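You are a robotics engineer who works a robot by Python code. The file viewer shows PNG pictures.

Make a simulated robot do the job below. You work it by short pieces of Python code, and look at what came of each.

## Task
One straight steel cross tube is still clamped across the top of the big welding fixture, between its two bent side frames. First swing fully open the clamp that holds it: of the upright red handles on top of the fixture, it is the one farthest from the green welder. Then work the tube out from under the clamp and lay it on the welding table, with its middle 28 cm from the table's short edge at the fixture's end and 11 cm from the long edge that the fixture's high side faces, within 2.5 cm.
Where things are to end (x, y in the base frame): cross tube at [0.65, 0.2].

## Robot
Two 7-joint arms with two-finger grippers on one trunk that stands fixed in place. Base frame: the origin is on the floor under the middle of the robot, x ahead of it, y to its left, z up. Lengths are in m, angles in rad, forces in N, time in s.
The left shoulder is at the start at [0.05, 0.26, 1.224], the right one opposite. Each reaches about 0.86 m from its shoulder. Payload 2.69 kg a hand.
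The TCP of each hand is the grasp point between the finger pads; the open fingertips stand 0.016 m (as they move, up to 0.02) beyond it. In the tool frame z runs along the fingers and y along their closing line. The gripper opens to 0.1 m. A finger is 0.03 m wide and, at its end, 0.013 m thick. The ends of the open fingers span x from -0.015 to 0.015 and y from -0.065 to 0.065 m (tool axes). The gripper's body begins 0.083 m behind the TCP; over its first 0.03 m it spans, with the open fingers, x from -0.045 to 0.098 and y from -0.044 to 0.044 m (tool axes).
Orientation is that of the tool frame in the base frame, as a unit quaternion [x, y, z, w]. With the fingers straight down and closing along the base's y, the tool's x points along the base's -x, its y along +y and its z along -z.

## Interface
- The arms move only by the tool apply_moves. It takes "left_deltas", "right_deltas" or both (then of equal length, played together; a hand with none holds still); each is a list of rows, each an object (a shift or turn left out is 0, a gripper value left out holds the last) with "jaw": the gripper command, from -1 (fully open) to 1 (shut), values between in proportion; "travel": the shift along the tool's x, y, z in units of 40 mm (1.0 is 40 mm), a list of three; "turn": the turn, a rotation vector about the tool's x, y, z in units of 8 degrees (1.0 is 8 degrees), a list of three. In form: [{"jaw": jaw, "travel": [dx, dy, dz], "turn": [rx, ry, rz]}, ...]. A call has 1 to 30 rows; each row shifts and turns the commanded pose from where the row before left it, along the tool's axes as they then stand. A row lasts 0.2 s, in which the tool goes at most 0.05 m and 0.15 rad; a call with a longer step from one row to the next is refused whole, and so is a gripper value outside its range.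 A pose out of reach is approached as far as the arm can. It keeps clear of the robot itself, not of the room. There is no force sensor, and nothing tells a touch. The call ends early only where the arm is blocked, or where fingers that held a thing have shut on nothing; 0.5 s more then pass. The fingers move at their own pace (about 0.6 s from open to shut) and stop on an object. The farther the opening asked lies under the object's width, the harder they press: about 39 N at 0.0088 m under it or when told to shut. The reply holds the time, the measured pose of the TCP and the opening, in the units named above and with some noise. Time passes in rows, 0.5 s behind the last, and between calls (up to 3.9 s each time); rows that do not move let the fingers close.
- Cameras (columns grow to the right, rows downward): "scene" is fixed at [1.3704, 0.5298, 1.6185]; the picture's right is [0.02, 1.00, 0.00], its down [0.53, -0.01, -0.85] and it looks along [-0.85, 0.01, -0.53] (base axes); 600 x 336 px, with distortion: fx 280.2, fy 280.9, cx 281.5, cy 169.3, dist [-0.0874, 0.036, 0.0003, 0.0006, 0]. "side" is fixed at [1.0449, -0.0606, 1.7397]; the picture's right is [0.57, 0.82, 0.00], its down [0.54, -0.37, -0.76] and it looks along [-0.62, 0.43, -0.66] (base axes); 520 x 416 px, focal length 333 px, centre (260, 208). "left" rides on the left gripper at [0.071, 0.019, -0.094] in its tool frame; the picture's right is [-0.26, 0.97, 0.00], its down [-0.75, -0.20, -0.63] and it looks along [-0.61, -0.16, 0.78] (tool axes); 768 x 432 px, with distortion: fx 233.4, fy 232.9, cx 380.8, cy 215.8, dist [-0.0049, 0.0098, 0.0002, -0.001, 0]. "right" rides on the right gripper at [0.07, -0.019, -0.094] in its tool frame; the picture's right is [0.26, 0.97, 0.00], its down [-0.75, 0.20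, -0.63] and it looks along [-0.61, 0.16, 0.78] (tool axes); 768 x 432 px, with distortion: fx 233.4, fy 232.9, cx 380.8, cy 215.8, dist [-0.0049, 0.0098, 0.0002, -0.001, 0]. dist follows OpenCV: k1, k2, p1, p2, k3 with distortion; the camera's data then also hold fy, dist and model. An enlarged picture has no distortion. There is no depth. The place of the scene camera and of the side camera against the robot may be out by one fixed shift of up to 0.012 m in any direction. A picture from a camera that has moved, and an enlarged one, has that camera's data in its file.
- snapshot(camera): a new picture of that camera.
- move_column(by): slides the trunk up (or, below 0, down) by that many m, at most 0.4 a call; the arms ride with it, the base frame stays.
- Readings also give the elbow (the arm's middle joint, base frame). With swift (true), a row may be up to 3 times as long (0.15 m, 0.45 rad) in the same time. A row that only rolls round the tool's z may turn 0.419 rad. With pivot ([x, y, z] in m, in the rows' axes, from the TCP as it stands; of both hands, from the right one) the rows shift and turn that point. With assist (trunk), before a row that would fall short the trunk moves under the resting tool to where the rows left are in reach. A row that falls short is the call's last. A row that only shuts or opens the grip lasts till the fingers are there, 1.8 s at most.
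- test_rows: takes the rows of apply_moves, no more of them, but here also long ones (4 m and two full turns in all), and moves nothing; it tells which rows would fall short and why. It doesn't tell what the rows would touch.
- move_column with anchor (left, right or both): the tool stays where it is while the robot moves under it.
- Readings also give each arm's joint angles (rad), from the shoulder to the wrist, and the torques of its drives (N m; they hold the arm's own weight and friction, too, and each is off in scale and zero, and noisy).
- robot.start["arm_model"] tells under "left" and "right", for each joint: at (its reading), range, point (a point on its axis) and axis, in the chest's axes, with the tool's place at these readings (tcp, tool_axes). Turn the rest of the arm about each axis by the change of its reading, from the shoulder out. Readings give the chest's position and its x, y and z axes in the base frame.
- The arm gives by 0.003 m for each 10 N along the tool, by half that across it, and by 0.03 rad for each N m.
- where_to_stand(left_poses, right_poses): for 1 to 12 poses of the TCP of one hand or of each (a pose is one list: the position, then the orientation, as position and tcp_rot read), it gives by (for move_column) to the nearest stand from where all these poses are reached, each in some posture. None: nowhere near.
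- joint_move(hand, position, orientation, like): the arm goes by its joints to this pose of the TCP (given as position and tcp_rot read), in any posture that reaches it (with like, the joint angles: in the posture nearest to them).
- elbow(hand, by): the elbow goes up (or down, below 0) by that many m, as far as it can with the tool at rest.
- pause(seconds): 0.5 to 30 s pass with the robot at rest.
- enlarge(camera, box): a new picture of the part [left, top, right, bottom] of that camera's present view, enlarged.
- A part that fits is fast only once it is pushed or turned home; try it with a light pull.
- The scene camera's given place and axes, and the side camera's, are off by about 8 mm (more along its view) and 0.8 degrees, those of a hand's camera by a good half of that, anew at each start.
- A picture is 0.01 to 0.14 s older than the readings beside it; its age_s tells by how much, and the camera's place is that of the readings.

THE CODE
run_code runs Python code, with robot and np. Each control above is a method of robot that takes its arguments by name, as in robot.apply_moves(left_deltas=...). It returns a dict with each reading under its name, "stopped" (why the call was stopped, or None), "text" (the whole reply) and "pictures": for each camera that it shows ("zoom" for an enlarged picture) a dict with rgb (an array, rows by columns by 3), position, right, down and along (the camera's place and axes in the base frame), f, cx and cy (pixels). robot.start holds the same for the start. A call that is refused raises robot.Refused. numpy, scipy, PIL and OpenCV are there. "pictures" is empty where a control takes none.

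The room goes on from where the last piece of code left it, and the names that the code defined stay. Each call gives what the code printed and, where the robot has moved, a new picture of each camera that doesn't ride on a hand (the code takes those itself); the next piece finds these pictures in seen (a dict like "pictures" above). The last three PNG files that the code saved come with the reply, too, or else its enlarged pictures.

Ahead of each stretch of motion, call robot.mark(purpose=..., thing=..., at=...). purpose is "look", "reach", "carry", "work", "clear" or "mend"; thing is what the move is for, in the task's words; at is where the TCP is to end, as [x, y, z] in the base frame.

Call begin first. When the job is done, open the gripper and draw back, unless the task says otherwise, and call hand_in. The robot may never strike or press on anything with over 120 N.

Request:
begin()

```text
The code runs in /workdir/runs/start0.
time_s: 0.0
left_position: [0.1396, 0.5273, 1.369]
left_tcp_rot: [0.0, 1.0, 0.0, 0.0]
left_grip_width: 0.0997
left_joint angles: [2.234, 0.038, 0.862, 1.742, 0.726, 1.965, 0.93]
left_joint torques: [7.78, -3.47, -4.38, -3.42, 0.02, -0.08, 0.07]
left_elbow: [0.302, 0.2866, 1.4371]
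right_position: [0.3055, 0.0484, 1.4044]
right_tcp_rot: [0.001, 1.0, 0.001, 0.0]
right_grip_width: 0.0999
right_joint angles: [2.374, -0.012, -1.3, 1.225, -0.829, 1.993, -1.62]
right_joint torques: [9.77, 6.15, 3.79, -3.44, 0.0, -0.03, 0.01]
right_elbow: [0.2745, -0.2362, 1.4653]
trunk travel left (down, up): [-0.282, 0.04]
chest position: [-0.0003, -0.0013, 1.2251]
chest axes: [[1.0, 0.0, 0.0], [0.0, 1.0, 0.0], [0.0, 0.0, 1.0]]
at 0 s; pictures: scene, side
```

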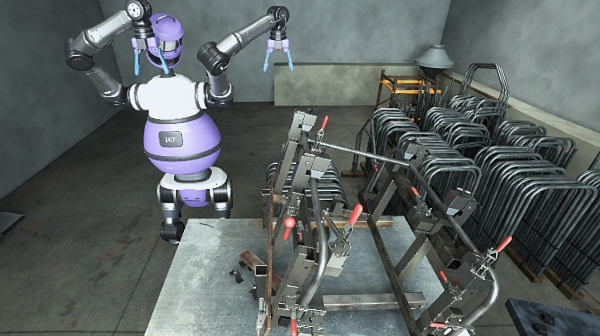

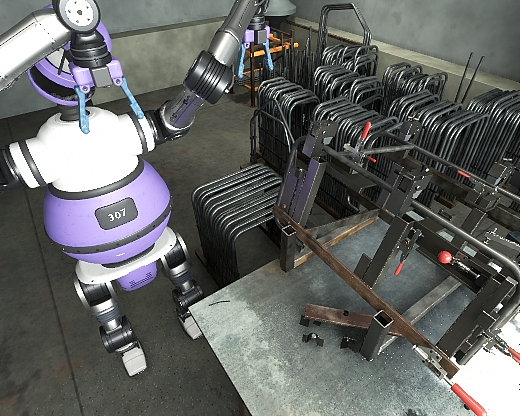

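```python
from PIL import Image
import cv2, json
print(robot.start.keys())
print(robot.start['text'])
print(robot.start['arm_model'])
def save(p,name,s=1):
    im=Image.fromarray(p['rgb'])
    if s!=1: im=im.resize((int(im.width*s),int(im.height*s)),Image.LANCZOS)
    im.save(name)
r=robot.snapshot(camera='left'); L0=r['pictures']['left']; save(L0,'l0.png',1.5)
r=robot.snapshot(camera='right'); R0=r['pictures']['right']; save(R0,'r0.png',1.5)
print({k:v for k,v in L0.items() if k!='rgb'})
r=robot.enlarge(camera='scene',box=[240,90,540,336]); Z=r['pictures']['zoom']; save(Z,'z.png')
print({k:v for k,v in Z.items() if k!='rgb'},Z['rgb'].shape)
```

```text
dict_keys(['stopped', 'text', 'time_s', 'left_position', 'left_tcp_rot', 'left_grip_width', 'left_joint angles', 'left_joint torques', 'left_elbow', 'right_position', 'right_tcp_rot', 'right_grip_width', 'right_joint angles', 'right_joint torques', 'right_elbow', 'trunk travel left (down, up)', 'chest position', 'chest axes', 'pictures', 'arm_model'])
time_s: 0.0
left_position: [0.1396, 0.5273, 1.369]
left_tcp_rot: [0.0, 1.0, 0.0, 0.0]
left_grip_width: 0.0997
left_joint angles: [2.234, 0.038, 0.862, 1.742, 0.726, 1.965, 0.93]
left_joint torques: [7.78, -3.47, -4.38, -3.42, 0.02, -0.08, 0.07]
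left_elbow: [0.302, 0.2866, 1.4371]
right_position: [0.3055, 0.0484, 1.4044]
right_tcp_rot: [0.001, 1.0, 0.001, 0.0]
right_grip_width: 0.0999
right_joint angles: [2.374, -0.012, -1.3, 1.225, -0.829, 1.993, -1.62]
right_joint torques: [9.77, 6.15, 3.79, -3.44, 0.0, -0.03, 0.01]
right_elbow: [0.2745, -0.2362, 1.4653]
trunk travel left (down, up): [-0.282, 0.04]
chest position: [-0.0003, -0.0013, 1.2251]
chest axes: [[1.0, 0.0, 0.0], [0.0, 1.0, 0.0], [0.0, 0.0, 1.0]]
{'left': {'at': [2.2335, 0.03805, 0.86149, 1.74219, 0.72658, 1.96454, 0.93061], 'range': [[-1.15192, 2.96706], [-0.40143, 2.56563], [-2.56563, 2.56563], [0.03491, 2.51327], [-2.86234, 2.86234], [-2.00713, 2.00713], [-3.00197, 3.00197]], 'point': [[0.05, 0.1914, 0.0], [0.05, 0.26, 0.0], [0.128, 0.2638, 0.0609], [0.3015, 0.2877, 0.2128], [0.2591, 0.3669, 0.2659], [0.1391, 0.5281, 0.3493], [0.1391, 0.5281, 0.2943]], 'axis': [[0.0, -1.0, 0.0], [-0.6152, 0.0, 0.7884], [-0.7878, -0.0381, -0.6147], [-0.4472, -0.6509, 0.6135], [0.5517, -0.7406, -0.3836], [-0.802, -0.5974, 0.0], [0.0, 0.0001, 1.0]], 'slides': [False, False, False, False, False, False, False], 'tcp': [0.1391, 0.5281, 0.1443], 'tool_axes': [[-1.0, -0.0001, 0.0], [-0.0001, 1.0, -0.0001], [0.0, -0.0001, -1.0]]}, 'right': {'at': [2.3733, -0.01204, -1.29957, 1.22557, -0.82833, 1.99247, -1.62036], 'range': [[-1.15192, 2.96706], [-0.40143, 2.56563], [-2.56563, 2.56563], [0.03491, 2.51327], [-2.86234, 2.86234], [-2.00713, 2.00713], [-3.00197, 3.00197]], 'point': [[0.05, -0.1914, 0.0], [0.05, -0.26, 0.0], [0.1188, -0.2588, 0.0712], [0.2753, -0.2368, 0.2408], [0.2945, -0.1498, 0.2952], [0.3045, 0.0483, 0.3846], [0.3045, 0.0484, 0.3296]], 'axis': [[0.0, -1.0, 0.0], [0.719, 0.0, -0.695], [0.6949, 0.012, 0.719], [-0.6905, -0.268, 0.6719], [0.0462, 0.9106, 0.4107], [-0.9987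, 0.0507, 0.0], [0.0001, 0.0016, -1.0]], 'slides': [False, False, False, False, False, False, False], 'tcp': [0.3046, 0.0487, 0.1796], 'tool_axes': [[-1.0, 0.0012, 0.0], [0.0012, 1.0, 0.0016], [0.0001, 0.0016, -1.0]]}}
{'position': array([0.067 , 0.5478, 1.4634]), 'right': array([ 2.576e-01,  9.663e-01, -1.000e-04]), 'down': array([ 0.7514, -0.2002,  0.6288]), 'along': array([ 0.6076, -0.162 , -0.7775]), 'f': 233.4, 'cx': 380.8, 'cy': 215.8, 'fy': 232.9, 'dist': array([-0.0049,  0.0098,  0.0002, -0.001 ,  0.    ]), 'model': 'radial', 'age_s': 0.022}
{'position': array([1.3704, 0.5298, 1.6185]), 'right': array([0.0152, 0.9999, 0.    ]), 'down': array([ 0.5304, -0.0081, -0.8477]), 'along': array([-0.8476,  0.0129, -0.5305]), 'f': 359.7, 'cx': 165.4, 'cy': 107.1, 'age_s': 0.032} (332, 600, 3)
at 0 s; pictures: l0.png, r0.png, z.png
```

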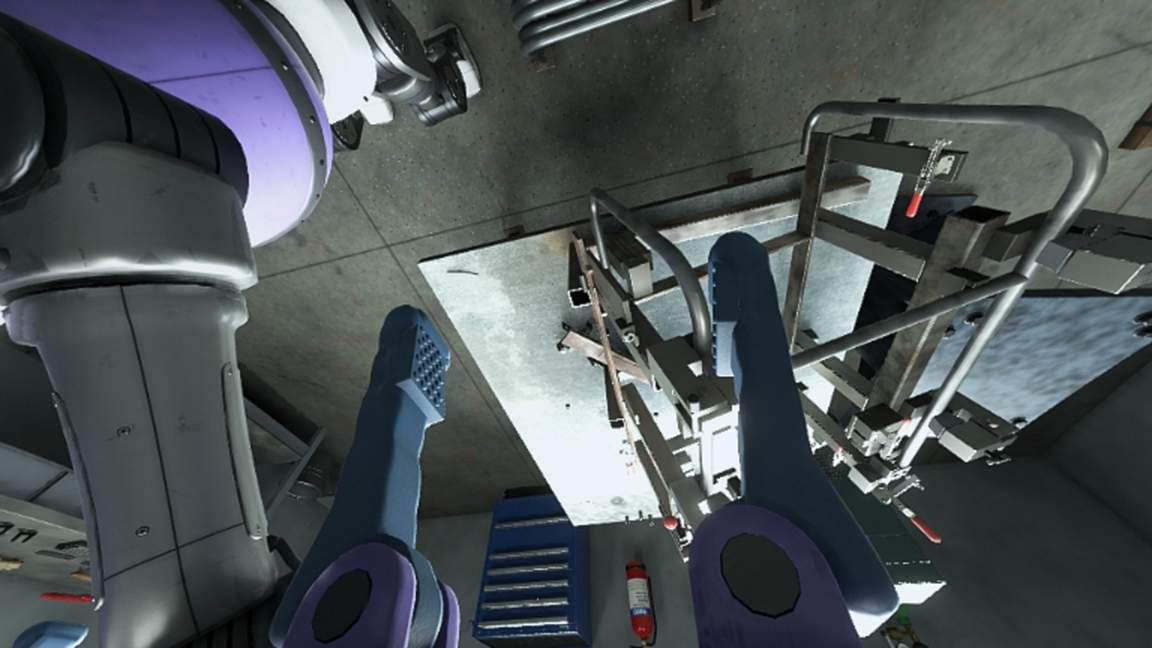

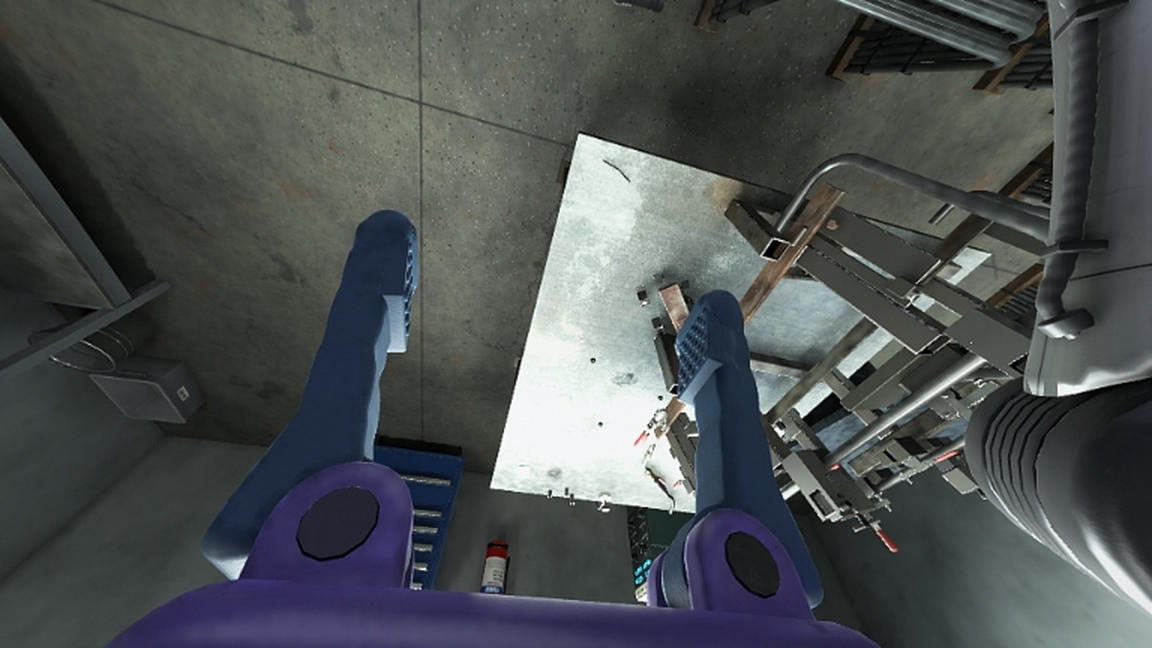

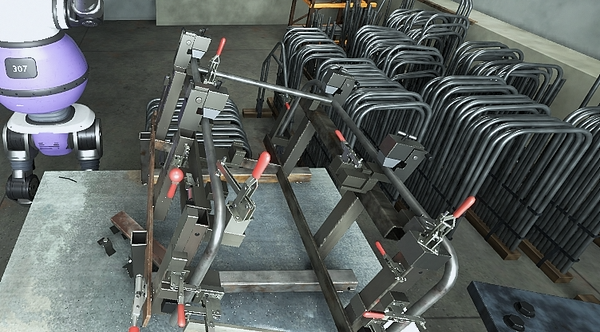

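```python
def zoom(cam,box,name,s=1):
    r=robot.enlarge(camera=cam,box=box); Z=r['pictures']['zoom']; save(Z,name,s)
    print(name,{k:v for k,v in Z.items() if k!='rgb'},Z['rgb'].shape)
    return Z
S1=zoom('scene',[280,100,380,170],'s1.png',2)
D1=zoom('side',[310,105,400,185],'d1.png',2)
S2=zoom('scene',[300,110,440,190],'s2.png',2)
```

```text
s1.png {'position': array([1.3704, 0.5298, 1.6185]), 'right': array([0.0152, 0.9999, 0.    ]), 'down': array([ 0.5304, -0.0081, -0.8477]), 'along': array([-0.8476,  0.0129, -0.5305]), 'f': 1310.8, 'cx': 69.7, 'cy': 328.5, 'age_s': 0.032} (332, 600, 3)
d1.png {'position': array([ 1.0449, -0.0606,  1.7397]), 'right': array([0.5683, 0.8228, 0.    ]), 'down': array([ 0.5395, -0.3726, -0.7551]), 'along': array([-0.6213,  0.4291, -0.6557]), 'f': 1732.9, 'cx': -234.0, 'cy': 535.6, 'age_s': 0.022} (416, 520, 3)
s2.png {'position': array([1.3704, 0.5298, 1.6185]), 'right': array([0.0152, 0.9999, 0.    ]), 'down': array([ 0.5304, -0.0081, -0.8477]), 'along': array([-0.8476,  0.0129, -0.5305]), 'f': 1133.9, 'cx': -67.4, 'cy': 246.2, 'age_s': 0.032} (332, 600, 3)
at 0 s; pictures: s1.png, d1.png, s2.png
```

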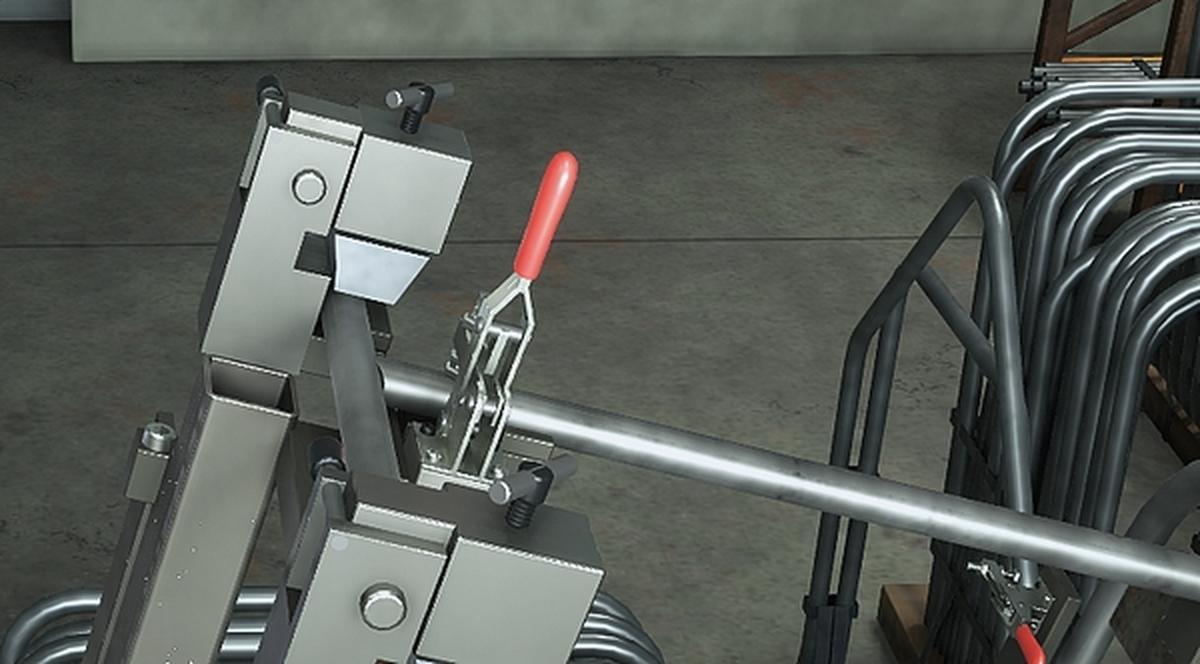

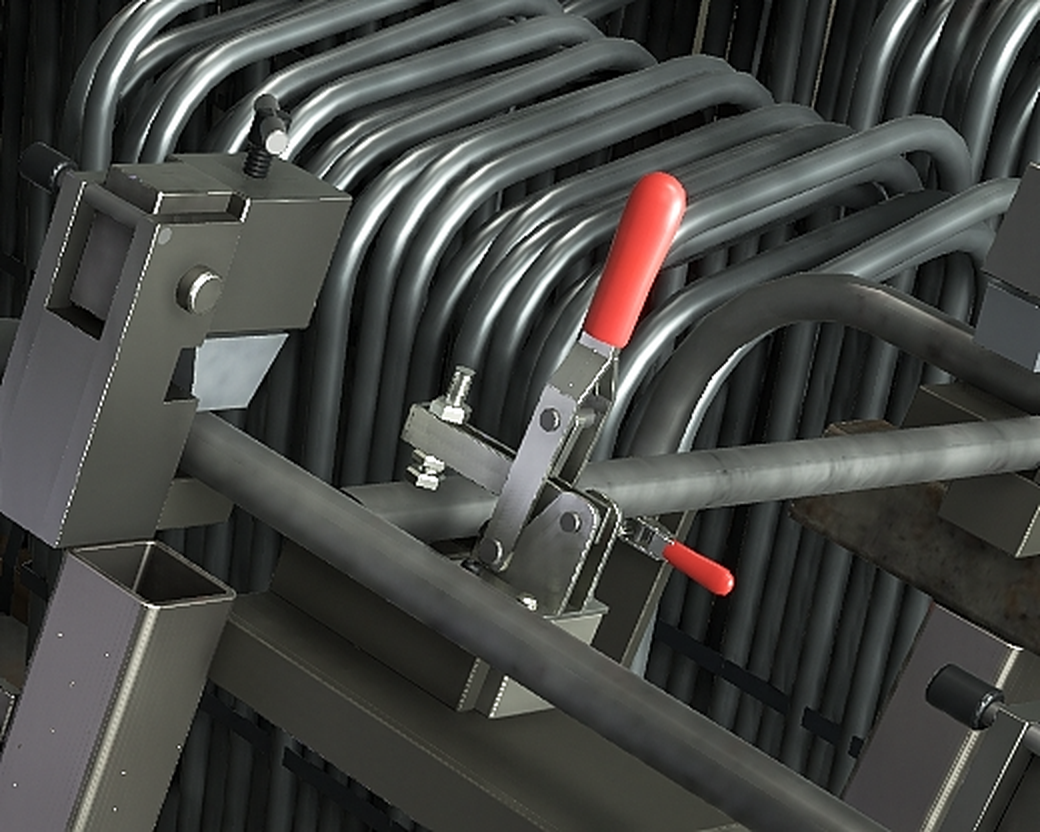

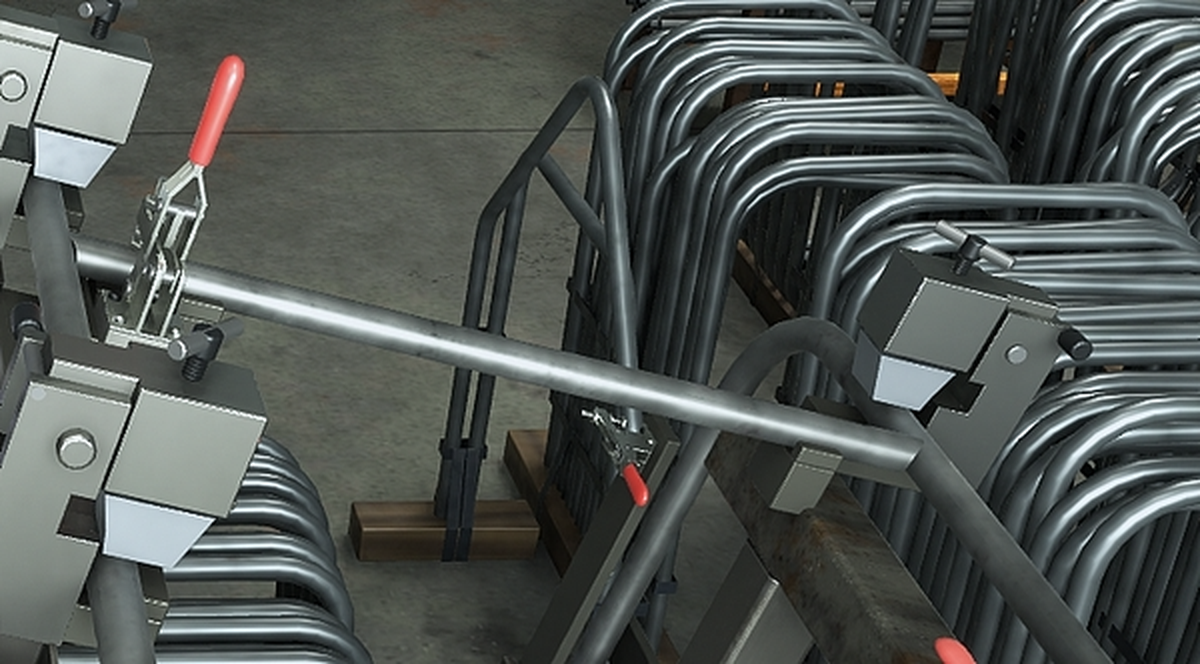

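```python
D2=zoom('side',[290,100,520,284],'d2.png',2)
D3=zoom('side',[375,110,455,174],'d3.png',2)
L1=zoom('left',[400,140,700,309],'l1.png',1.6)
```

```text
d2.png {'position': array([ 1.0449, -0.0606,  1.7397]), 'right': array([0.5683, 0.8228, 0.    ]), 'down': array([ 0.5395, -0.3726, -0.7551]), 'along': array([-0.6213,  0.4291, -0.6557]), 'f': 753.5, 'cx': -67.8, 'cy': 244.2, 'age_s': 0.022} (416, 520, 3)
d3.png {'position': array([ 1.0449, -0.0606,  1.7397]), 'right': array([0.5683, 0.8228, 0.    ]), 'down': array([ 0.5395, -0.3726, -0.7551]), 'along': array([-0.6213,  0.4291, -0.6557]), 'f': 2166.2, 'cx': -747.5, 'cy': 637.0, 'age_s': 0.022} (416, 520, 3)
l1.png {'position': array([0.067 , 0.5478, 1.4634]), 'right': array([ 2.576e-01,  9.663e-01, -1.000e-04]), 'down': array([ 0.7514, -0.2002,  0.6288]), 'along': array([ 0.6076, -0.162 , -0.7775]), 'f': 599.5, 'cx': -43.1, 'cy': 195.2, 'age_s': 0.022} (435, 768, 3)
at 0 s; pictures: d2.png, d3.png, l1.png
```

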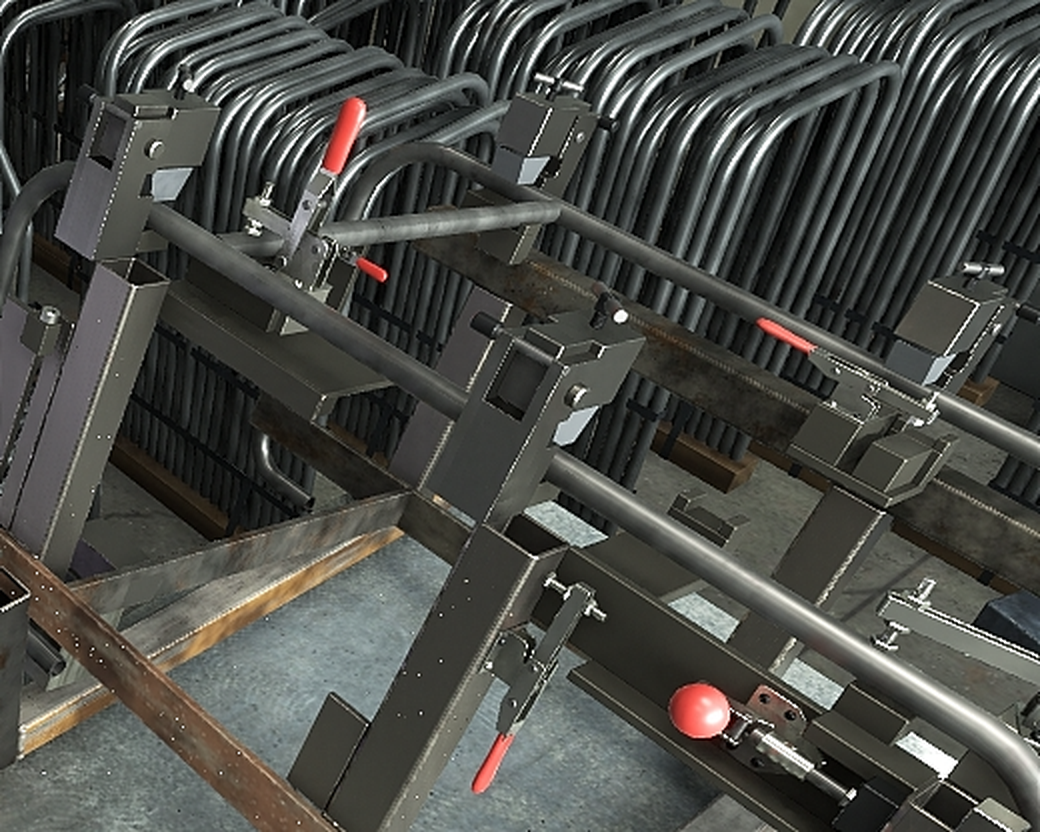

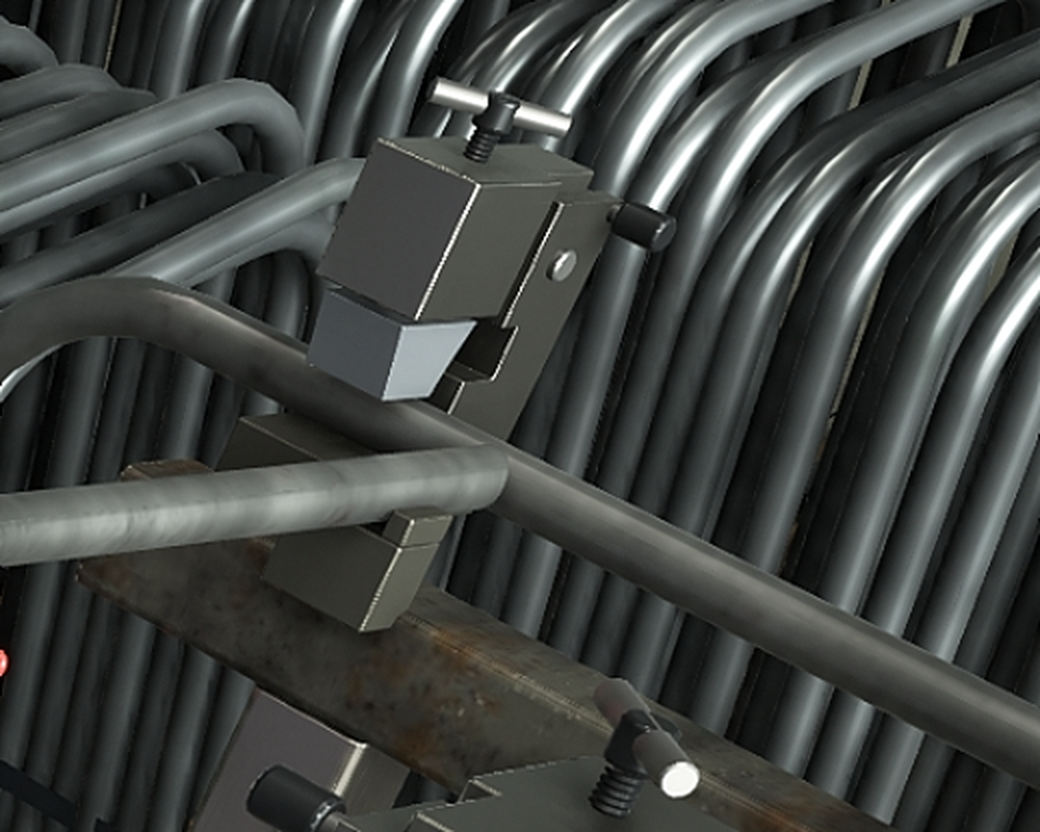

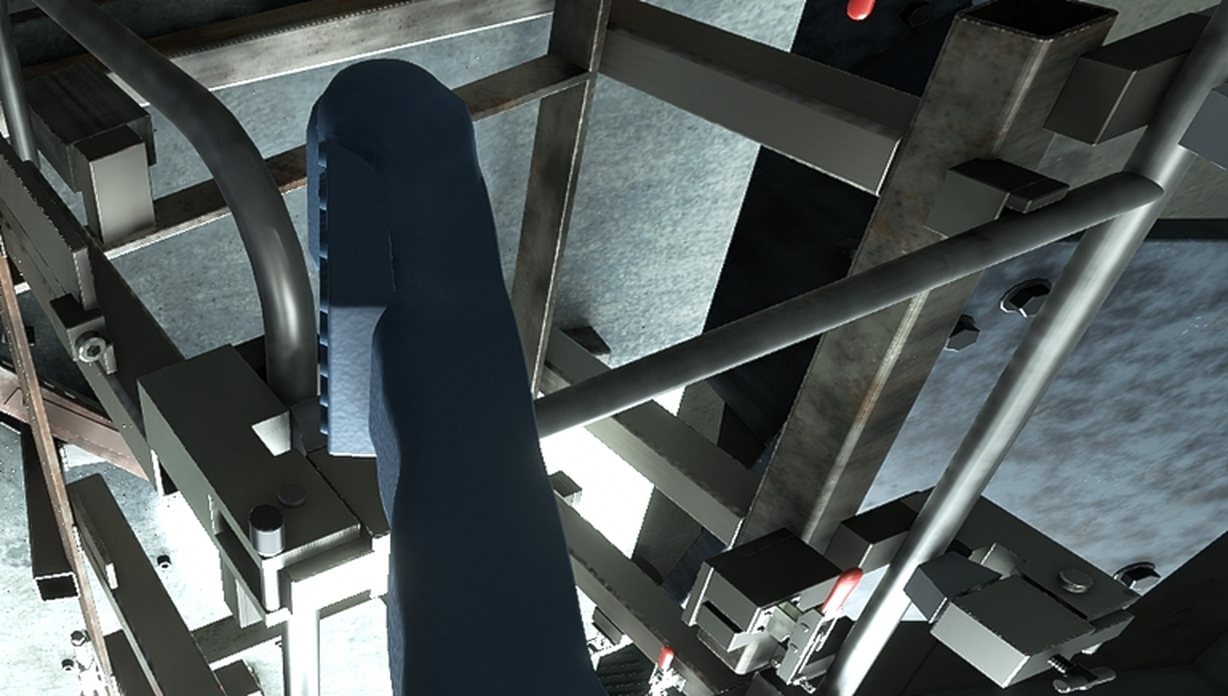

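```python
from scipy.spatial.transform import Rotation as Rot
np.set_printoptions(precision=4,suppress=True,linewidth=150)
def ray(P,u,v,s=1):
    u/=s; v/=s
    fy=P.get('fy',P['f'])
    if 'dist' in P and P['dist'] is not None:
        K=np.array([[P['f'],0,P['cx']],[0,fy,P['cy']],[0,0,1]])
        x,y=cv2.undistortPoints(np.array([[[u,v]]],float),K,np.array(P['dist'],float))[0,0]
    else:
        x=(u-P['cx'])/P['f']; y=(v-P['cy'])/fy
    d=np.array(P['along'])+x*np.array(P['right'])+y*np.array(P['down'])
    return np.array(P['position'],float),d/np.linalg.norm(d)
def tri(*rays):
    A=np.zeros((3,3));b=np.zeros(3)
    for o,d in rays:
        M=np.eye(3)-np.outer(d,d);A+=M;b+=M@o
    p=np.linalg.solve(A,b)
    return p,[float(np.linalg.norm(np.cross(p-o,d)).round(4)) for o,d in rays]
def proj(P,p,s=1):
    q=np.array(p)-P['position']; c=np.array([q@P['right'],q@P['down'],q@P['along']])
    fy=P.get('fy',P['f'])
    if 'dist' in P and P['dist'] is not None:
        K=np.array([[P['f'],0,P['cx']],[0,fy,P['cy']],[0,0,1]])
        uv=cv2.projectPoints(c[None],np.zeros(3),np.zeros(3),K,np.array(P['dist'],float))[0][0,0]
    else: uv=np.array([P['f']*c[0]/c[2]+P['cx'],fy*c[1]/c[2]+P['cy']])
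    return uv*s
def onz(r,z):
    o,d=r; return o+d*(z-o[2])/d[2]
print('handle tip ctr',tri(ray(S1,564,166,2),ray(D1,661,198,2)))
print('grip bottom',tri(ray(S1,526,274,2),ray(D1,606,338,2)))
print('block pin',tri(ray(S1,310,187,2),ray(D1,206,293,2)))
print('block corner',tri(ray(S1,471,162,2),ray(D1,350,197,2)))
print('Tbar end',tri(ray(S1,394,99,2),ray(D1,275,141,2)))
print('far block pin',tri(ray(S2,1016,354,2),ray(D3,563,265,2)))
print('far block corner',tri(ray(S2,925,278,2),ray(D3,479,184,2)))
print('far knob',tri(ray(S2,1080,350,2),ray(D3,662,234,2)))
print('tube far end',tri(ray(S2,912,455,2),ray(D3,500,476,2),ray(L1,1150,195,1.6)))
print('cradle bottom corner',tri(ray(S2,771,507,2),ray(D3,361,631,2)))
```

```text
handle tip ctr (array([0.4991, 0.6949, 1.285 ]), [0.0093, 0.0093])
grip bottom (array([0.4992, 0.6849, 1.2445]), [0.0096, 0.0096])
block pin (array([0.412 , 0.6134, 1.2425]), [0.0091, 0.0091])
block corner (array([0.4048, 0.6764, 1.2506]), [0.0101, 0.0101])
Tbar end (array([0.4   , 0.6457, 1.2747]), [0.0103, 0.0103])
far block pin (array([0.4442, 1.0843, 1.122 ]), [0.0111, 0.0111])
far block corner (array([0.4386, 1.0347, 1.1593]), [0.0114, 0.0114])
far knob (array([0.4593, 1.1044, 1.1323]), [0.0113, 0.0113])
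tube far end (array([0.4578, 1.0481, 1.0721]), [0.0119, 0.0127, 0.0037])
cradle bottom corner (array([0.4842, 0.9672, 1.062 ]), [0.0093, 0.0093])
at 0 s; pictures: none, as the robot has not moved
```

```python
SF1=zoom('scene',[250,35,320,80],'a.png',1)
SF2=zoom('scene',[115,35,195,85],'b.png',1)
DF1=zoom('side',[215,30,295,94],'c.png',1)
DF2=zoom('side',[65,70,165,150],'d.png',1)
def montage(ps,name,s=1.0,cols=2):
    h=max(p['rgb'].shape[0] for p in ps); w=max(p['rgb'].shape[1] for p in ps)
    rows=(len(ps)+cols-1)//cols
    M=np.zeros((rows*h,cols*w,3),np.uint8)
    for i,p in enumerate(ps):
        a=p['rgb']; M[(i//cols)*h:(i//cols)*h+a.shape[0],(i%cols)*w:(i%cols)*w+a.shape[1]]=a
    Image.fromarray(M).resize((int(cols*w*s),int(rows*h*s)),Image.LANCZOS).save(name); print(h,w)
tips={'L-':np.array([0.1392,0.5273-0.0575,1.3692-0.016]),'L+':np.array([0.1392,0.5273+0.0575,1.3692-0.016]),'R-':np.array([0.305,0.048-0.0575,1.4045-0.016]),'R+':np.array([0.305,0.048+0.0575,1.4045-0.016])}
def overlay(P,pts,s=1,rad=3):
    a=np.array(Image.fromarray(P['rgb']).resize((int(P['rgb'].shape[1]*s),int(P['rgb'].shape[0]*s)),Image.LANCZOS))
    for p in pts:
        u,v=proj(P,p,s)
        if abs(u)<1e4 and abs(v)<1e4: cv2.circle(a,(int(round(u)),int(round(v))),rad,(0,255,0),1)
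    return {'rgb':a}
import os
for f in 'abcd': os.remove(f+'.png')
montage([overlay(P,tips.values()) for P in (SF1,SF2,DF1,DF2)],'m.png')
for P in (SF1,SF2,DF1,DF2): print({k:proj(P,p) for k,p in tips.items()})
```

```text
a.png {'position': array([1.3704, 0.5298, 1.6185]), 'right': array([0.0152, 0.9999, 0.    ]), 'down': array([ 0.5304, -0.0081, -0.8477]), 'along': array([-0.8476,  0.0129, -0.5305]), 'f': 1982.6, 'cx': 275.1, 'cy': 967.6, 'age_s': 0.032} (332, 600, 3)
b.png {'position': array([1.3704, 0.5298, 1.6185]), 'right': array([0.0152, 0.9999, 0.    ]), 'down': array([ 0.5304, -0.0081, -0.8477]), 'along': array([-0.8476,  0.0129, -0.5305]), 'f': 1707.4, 'cx': 1097.9, 'cy': 852.4, 'age_s': 0.032} (332, 600, 3)
c.png {'position': array([ 1.0449, -0.0606,  1.7397]), 'right': array([0.5683, 0.8228, 0.    ]), 'down': array([ 0.5395, -0.3726, -0.7551]), 'along': array([-0.6213,  0.4291, -0.6557]), 'f': 2166.2, 'cx': 292.5, 'cy': 1157.0, 'age_s': 0.022} (416, 520, 3)
d.png {'position': array([ 1.0449, -0.0606,  1.7397]), 'right': array([0.5683, 0.8228, 0.    ]), 'down': array([ 0.5395, -0.3726, -0.7551]), 'along': array([-0.6213,  0.4291, -0.6557]), 'f': 1732.9, 'cx': 1014.0, 'cy': 717.6, 'age_s': 0.022} (416, 520, 3)
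416 600
{'L-': array([143.2516, 251.2242]), 'L+': array([335.799 , 250.5625]), 'R-': array([-806.5475,  255.3517]), 'R+': array([-581.3743,  254.5767])}
{'L-': array([984.3531, 235.4626]), 'L+': array([1150.1735,  234.8928]), 'R-': array([166.3934, 239.0172]), 'R+': array([360.3108, 238.3498])}
{'L-': array([130.0015, 338.4368]), 'L+': array([324.8535, 290.4748]), 'R-': array([-859.0197,  691.3753]), 'R+': array([-515.1224,  599.6287])}
{'L-': array([884.0057,  62.7721]), 'L+': array([1039.8819,   24.4039]), 'R-': array([ 92.8161, 345.1131]), 'R+': array([367.9245, 271.7184])}
at 0 s; pictures: m.png
```

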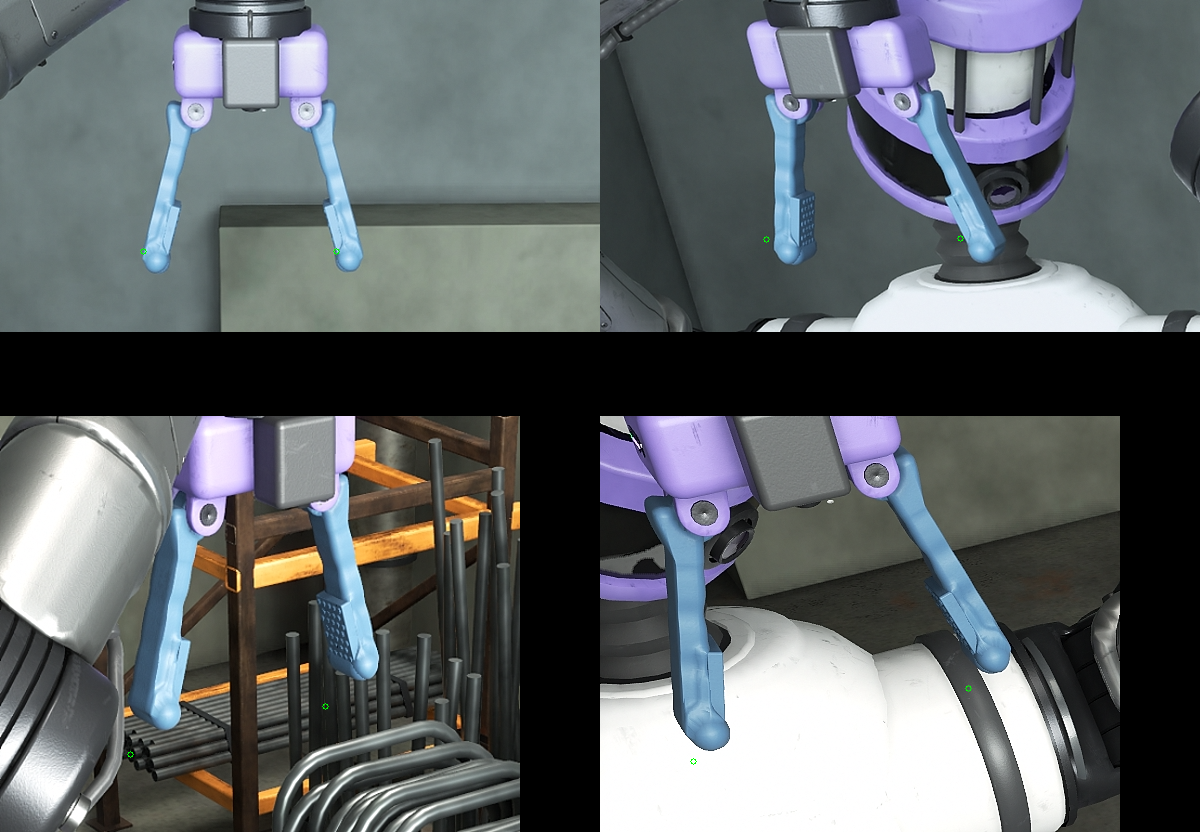

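```python
ST=zoom('scene',[140,205,300,305],'st.png',2)
DT=zoom('side',[180,250,400,416],'dt.png',2)
RT=zoom('right',[340,75,640,245],'rt.png',1.6)
```

```text
st.png {'position': array([1.3704, 0.5298, 1.6185]), 'right': array([0.0152, 0.9999, 0.    ]), 'down': array([ 0.5304, -0.0081, -0.8477]), 'along': array([-0.8476,  0.0129, -0.5305]), 'f': 887.4, 'cx': 502.8, 'cy': -113.0, 'age_s': 0.032} (332, 600, 3)
dt.png {'position': array([ 1.0449, -0.0606,  1.7397]), 'right': array([0.5683, 0.8228, 0.    ]), 'down': array([ 0.5395, -0.3726, -0.7551]), 'along': array([-0.6213,  0.4291, -0.6557]), 'f': 787.7, 'cx': 189.1, 'cy': -75.6, 'age_s': 0.022} (416, 520, 3)
rt.png {'position': array([0.2332, 0.0304, 1.4979]), 'right': array([-0.2574,  0.9663,  0.0018]), 'down': array([0.7502, 0.1988, 0.6306]), 'along': array([ 0.609 ,  0.1637, -0.7761]), 'f': 595.6, 'cx': 107.1, 'cy': 360.3, 'age_s': 0.024} (435, 768, 3)
at 0 s; pictures: st.png, dt.png, rt.png
```

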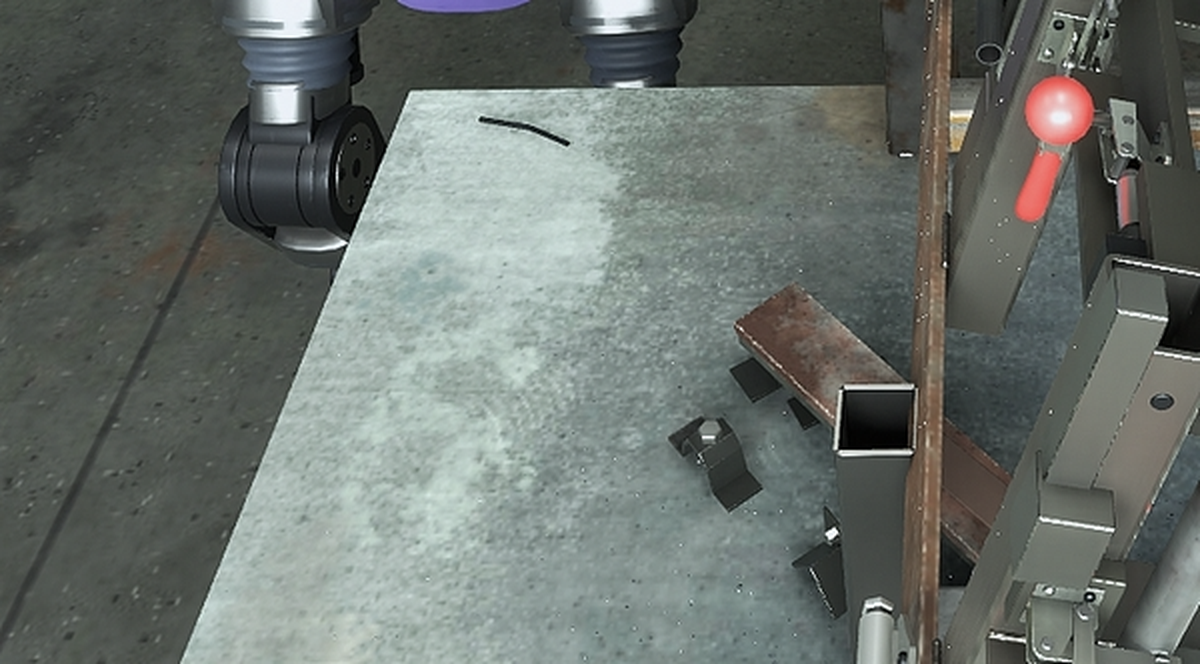

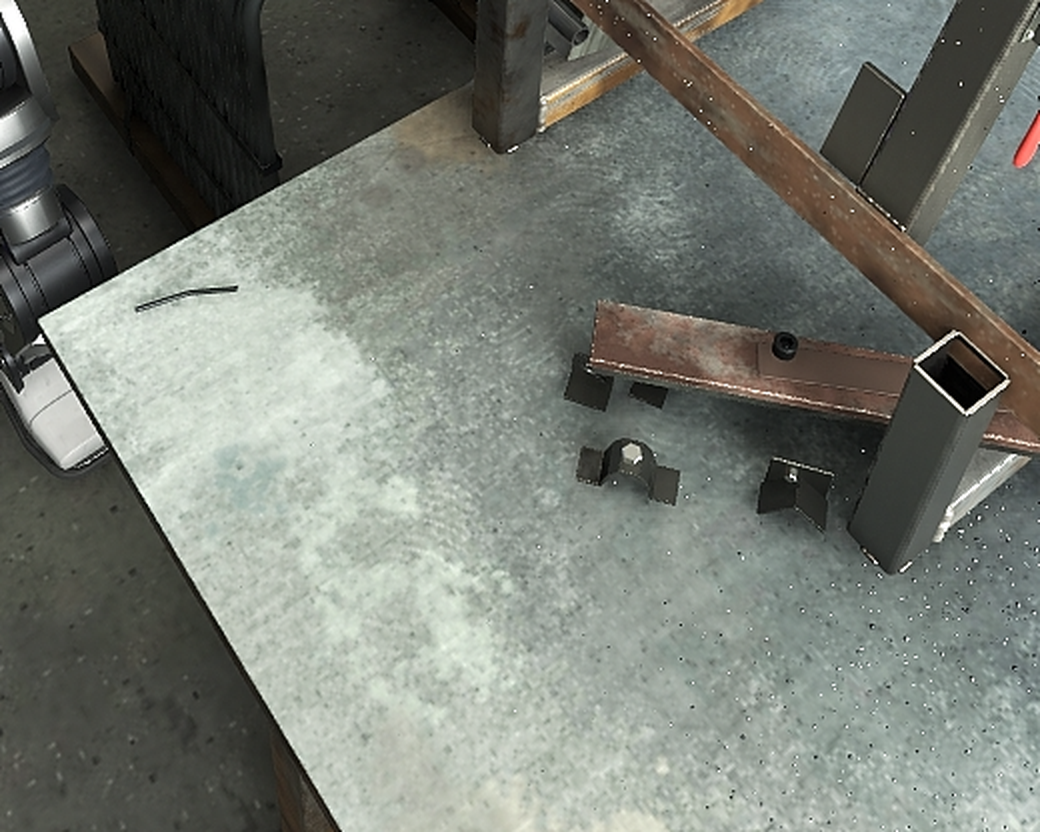

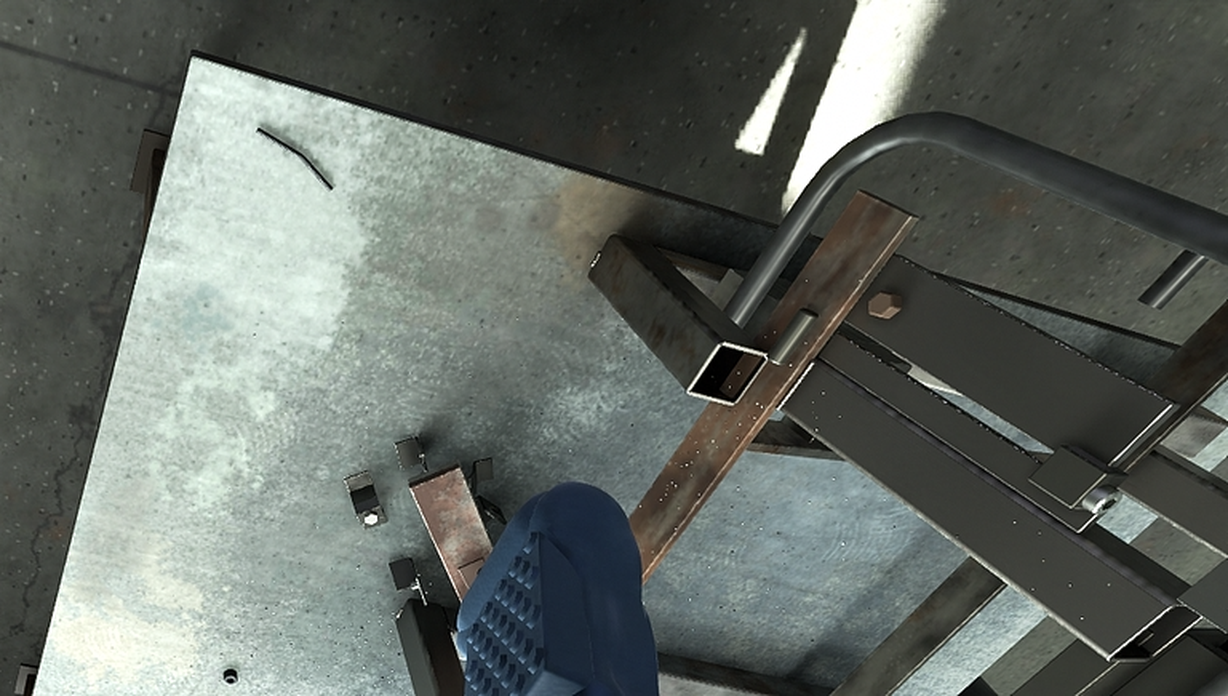

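```python
LT=zoom('left',[265,135,485,259],'lt.png',1.6)
RT2=zoom('right',[480,200,740,380],'rt2.png',1.6)
LT2=zoom('left',[420,240,700,400],'lt2.png',1.6)
```

```text
lt.png {'position': array([0.067 , 0.5478, 1.4634]), 'right': array([ 0.2576,  0.9663, -0.0001]), 'down': array([ 0.7514, -0.2002,  0.6288]), 'along': array([ 0.6076, -0.162 , -0.7775]), 'f': 814.2, 'cx': 403.5, 'cy': 283.3, 'age_s': 0.022} (435, 768, 3)
rt2.png {'position': array([0.2332, 0.0304, 1.4979]), 'right': array([-0.2574,  0.9663,  0.0018]), 'down': array([0.7502, 0.1988, 0.6306]), 'along': array([ 0.609 ,  0.1637, -0.7761]), 'f': 563.5, 'cx': -155.6, 'cy': 38.2, 'age_s': 0.024} (435, 768, 3)
lt2.png {'position': array([0.067 , 0.5478, 1.4634]), 'right': array([ 0.2576,  0.9663, -0.0001]), 'down': array([ 0.7514, -0.2002,  0.6288]), 'along': array([ 0.6076, -0.162 , -0.7775]), 'f': 632.4, 'cx': -93.5, 'cy': -64.3, 'age_s': 0.022} (435, 768, 3)
at 0 s; pictures: lt.png, rt2.png, lt2.png
```

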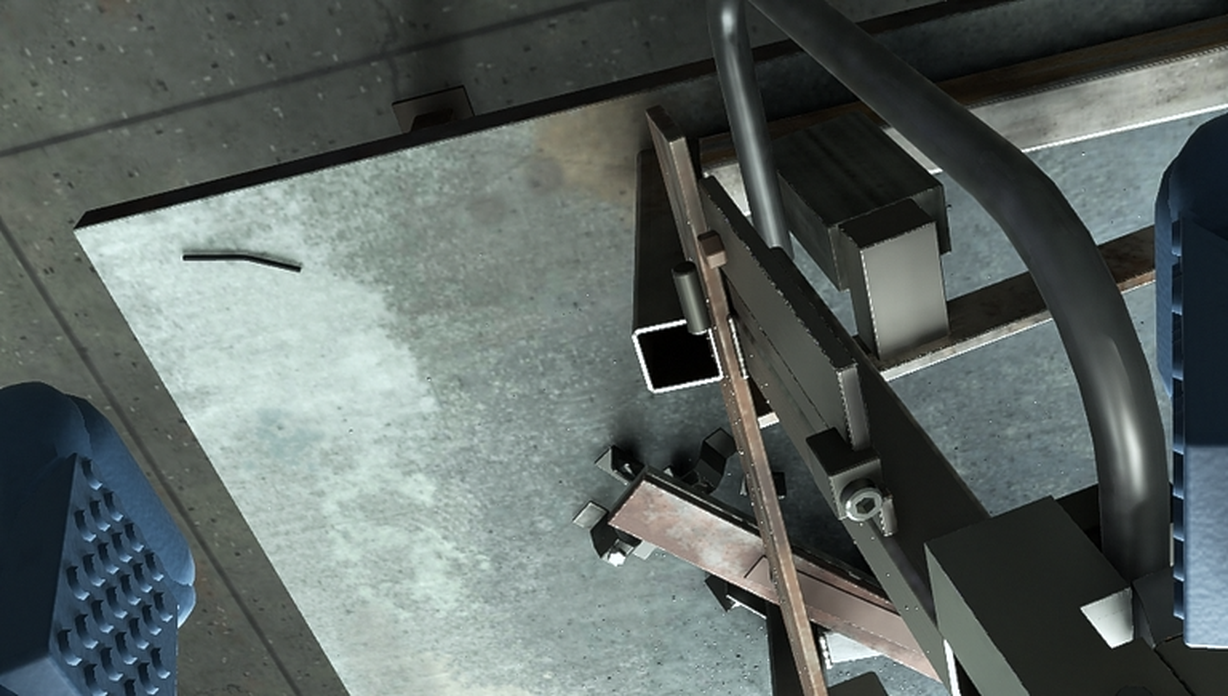

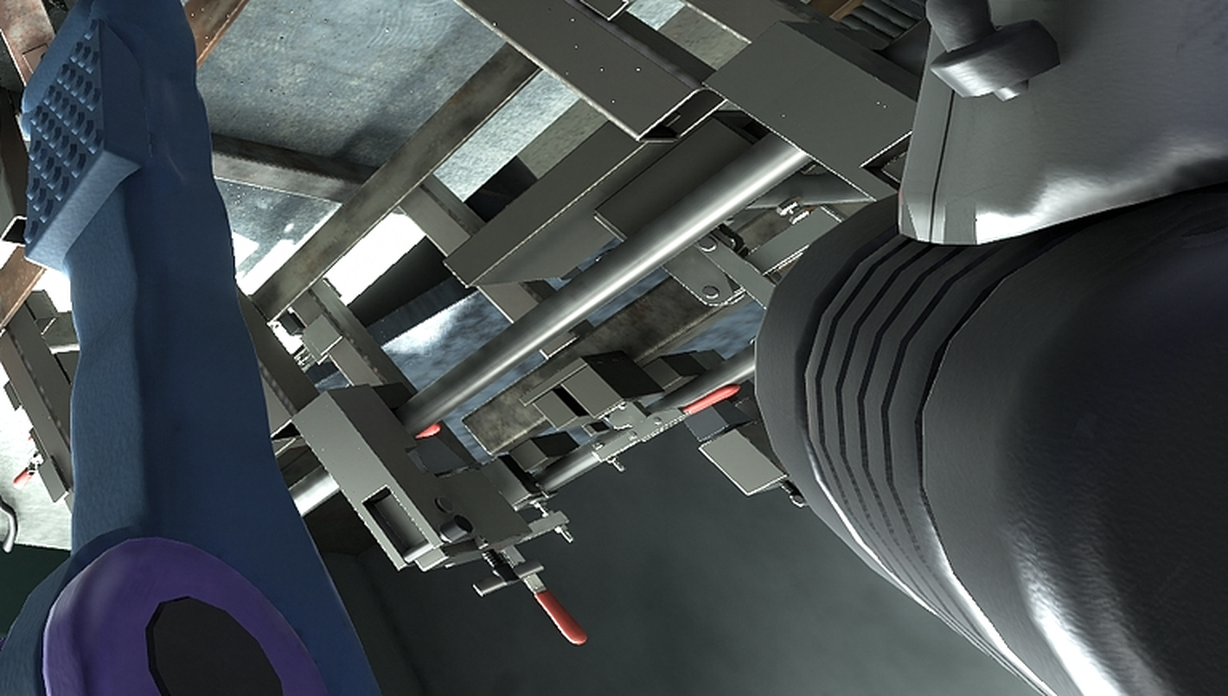

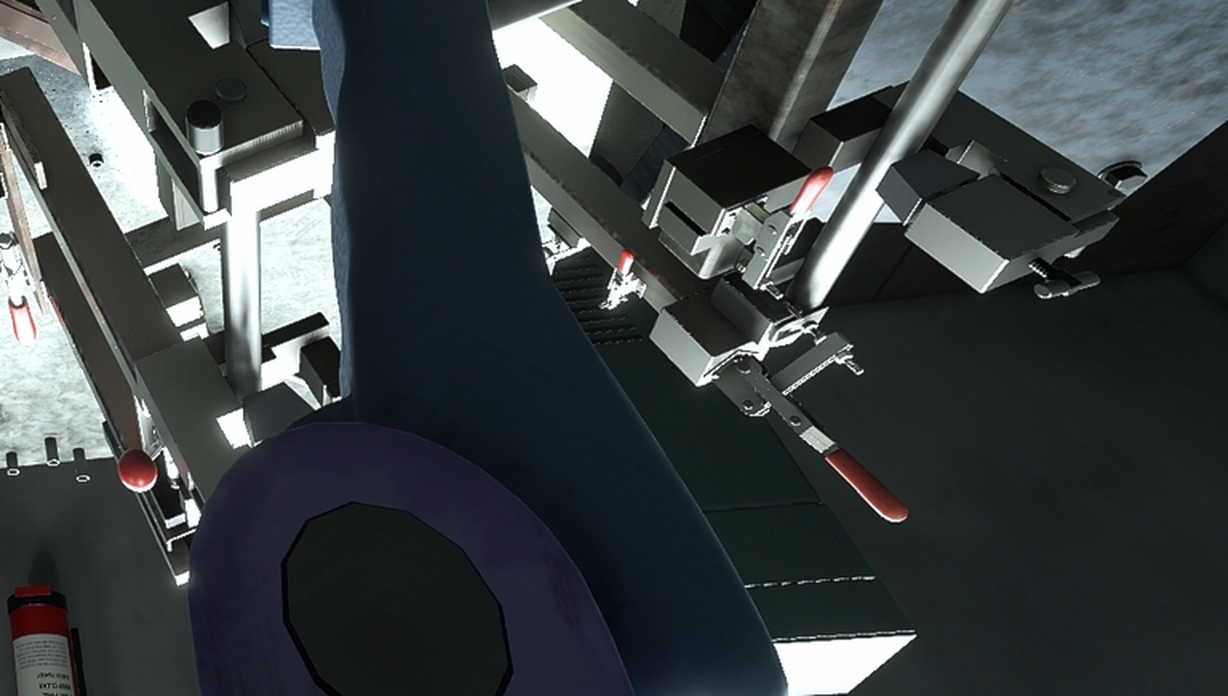

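```python
from scipy.optimize import least_squares
for P in (S1,S2,SF1,SF2,ST,Z): P['cam']='scene'
for P in (D1,D2,D3,DF1,DF2,DT): P['cam']='side'
for P in (L0,L1,LT,LT2): P['cam']='left'
for P in (R0,RT,RT2): P['cam']='right'
obs={
'htip':[(S1,564,166,2),(D1,661,198,2)],
'pin':[(S1,310,187,2),(D1,206,293,2)],
'bcorner':[(S1,471,162,2),(D1,350,197,2)],
'tbar':[(S1,394,99,2),(D1,275,141,2)],
'fpin':[(S2,1016,354,2),(D3,563,265,2)],
'fcorner':[(S2,925,278,2),(D3,479,184,2)],
'fknob':[(S2,1080,350,2),(D3,662,234,2)],
'tcorner':[(ST,410,91,2),(DT,38,320,2),(RT,191,56,1.6),(LT,75,230,1.6)],
'w1':[(ST,480,119,2),(DT,136,309,2),(RT,258,129,1.6),(LT,183,258,1.6)],
'w2':[(ST,569,144,2),(DT,237,288,2),(RT,332,189,1.6),(LT,300,269,1.6)],
'nut':[(ST,710,428,2),(DT,631,452,2),(RT,371,520,1.6),(LT,617,559,1.6)],
'plate1':[(ST,735,324,2),(DT,590,361,2),(RT,411,487,1.6),(LT,609,523,1.6)],
'plate2':[(ST,796,283,2),(DT,599,301,2),(RT,459,468,1.6),(LT,645,479,1.6)],
'allen':[(S1,158,432,2),(D2,50,314,2),(LT,863,503,1.6),(RT,1106,502,1.6)],
'ball':[(ST,1059,110,2),(D2,699,711,2),(LT2,138,470,1.6)],
'fh':[(Z,471,200,1),(LT2,897,511,1.6),(RT2,578,636,1.6)],
'sqcorner':[(S1,209,396,2),(D1,143,607,2),(RT2,639,138,1.6)],
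'Lm':[(SF1,156,260,1),(DF1,166,298,1)],
'Lp':[(SF1,349,259,1),(DF1,364,249,1)],
'Rm':[(SF2,189,252,1),(DF2,111,316,1)],
'Rp':[(SF2,384,250,1),(DF2,393,240,1)],
}
known={'Lm':[0.1392+.0075,0.5271-.0575,1.3692-.0085],'Lp':[0.1392+.0075,0.5271+.0575,1.3692-.0085],'Rm':[0.305+.0075,0.048-.0575,1.4045-.0085],'Rp':[0.305+.0075,0.048+.0575,1.4045-.0085]}
cams=['scene','side','left','right']
CAL={c:np.zeros(6) for c in cams}
def corr(P,cal=None):
    c=(cal or CAL)[P['cam']]
    A=np.stack([P['right'],P['down'],P['along']],1)
    A2=A@Rot.from_rotvec(c[3:]).as_matrix()
    Q=dict(P);Q['position']=P['position']+A@c[:3];Q['right'],Q['down'],Q['along']=A2.T
    return Q
def bundle():
    global CAL,PTS
    names=list(obs)
    x0=np.concatenate([np.concatenate([CAL[c] for c in cams])]+[tri(*[ray(corr(o[0]),*o[1:]) for o in obs[n]])[0] for n in names])
    def res(x,verbose=False):
        cal={c:x[6*i:6*i+6] for i,c in enumerate(cams)}; r=[]
        cache={}
        for c in cams:
            sp,sr=(0.009,0.012) if c in('scene','side') else (0.0035,0.007)
            r+=list(cal[c][:3]/sp)+list(cal[c][3:]/sr)
        for i,n in enumerate(names):
            p=x[24+3*i:27+3*i]; e=[]
            for P,u,v,s in obs[n]:
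                if id(P) not in cache: cache[id(P)]=corr(P,cal)
                Q=cache[id(P)]
                d=np.linalg.norm(p-Q['position'])
                er=(proj(Q,p,s)-[u,v])/(Q['f']*s)*d
                sig=np.hypot(0.0005,1.2*d/(Q['f']*s))
                r+=list(er/sig); e.append(np.linalg.norm(er)*1000)
            if n in known: r+=list((p-known[n])/0.0015)
            if verbose: print(n,p,np.round(e,1))
        return np.array(r)
    s=least_squares(res,x0,loss='soft_l1',f_scale=2,x_scale=0.01)
    res(s.x,True)
    CAL={c:s.x[6*i:6*i+6] for i,c in enumerate(cams)}
    PTS={n:s.x[24+3*i:27+3*i] for i,n in enumerate(names)}
    print(CAL)
bundle()
```

```text
htip [0.4834 0.6901 1.2765] [0.9 0.7]
pin [0.3993 0.6046 1.236 ] [0.3 0.2]
bcorner [0.3899 0.6699 1.2427] [0.1 0.1]
tbar [0.3864 0.6381 1.2682] [0.3 0.2]
fpin [0.4154 1.0995 1.099 ] [0.1 0.1]
fcorner [0.4115 1.0466 1.1393] [0.4 0.2]
fknob [0.4302 1.1213 1.109 ] [0.1 0.1]
tcorner [0.3691 0.0846 0.7187] [0.7 0.4 0.5 1.1]
w1 [0.4034 0.1461 0.7225] [0.4 0.5 0.5 0.5]
w2 [0.4302 0.2163 0.722 ] [0.6 0.2 0.6 0.6]
nut [0.7024 0.3566 0.7538] [0.3 0.3 0.5 0.1]
plate1 [0.6458 0.3669 0.7772] [0.1 0.4 1.3 0.7]
plate2 [0.6143 0.4011 0.7772] [0.3 0.3 0.8 0.2]
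allen [0.3736 0.5446 1.1137] [0.5 0.7 0.3 0.4]
ball [0.864  0.5514 1.15  ] [0.2 0.5 0.7]
fh [0.965  1.0398 1.1825] [2.5 0.4 0.4]
sqcorner [0.4308 0.5637 1.1601] [0.6 0.5 0.7]
Lm [0.1472 0.4691 1.3611] [0.5 0.2]
Lp [0.1467 0.5848 1.3608] [0.1 0. ]
Rm [ 0.3129 -0.0098  1.396 ] [0.6 0.2]
Rp [0.312  0.1064 1.3958] [0.4 0.1]
{'scene': array([-0.0042, -0.0039, -0.0206,  0.0002, -0.004 ,  0.0021]), 'side': array([-0.0071,  0.0031,  0.0099, -0.0062, -0.0083,  0.0027]), 'left': array([-0.0003, -0.0024,  0.0007,  0.007 , -0.0002, -0.0084]), 'right': array([ 0.0002, -0.0007, -0.0006, -0.003 ,  0.0003,  0.0019])}
at 0 s; pictures: none, as the robot has not moved
```

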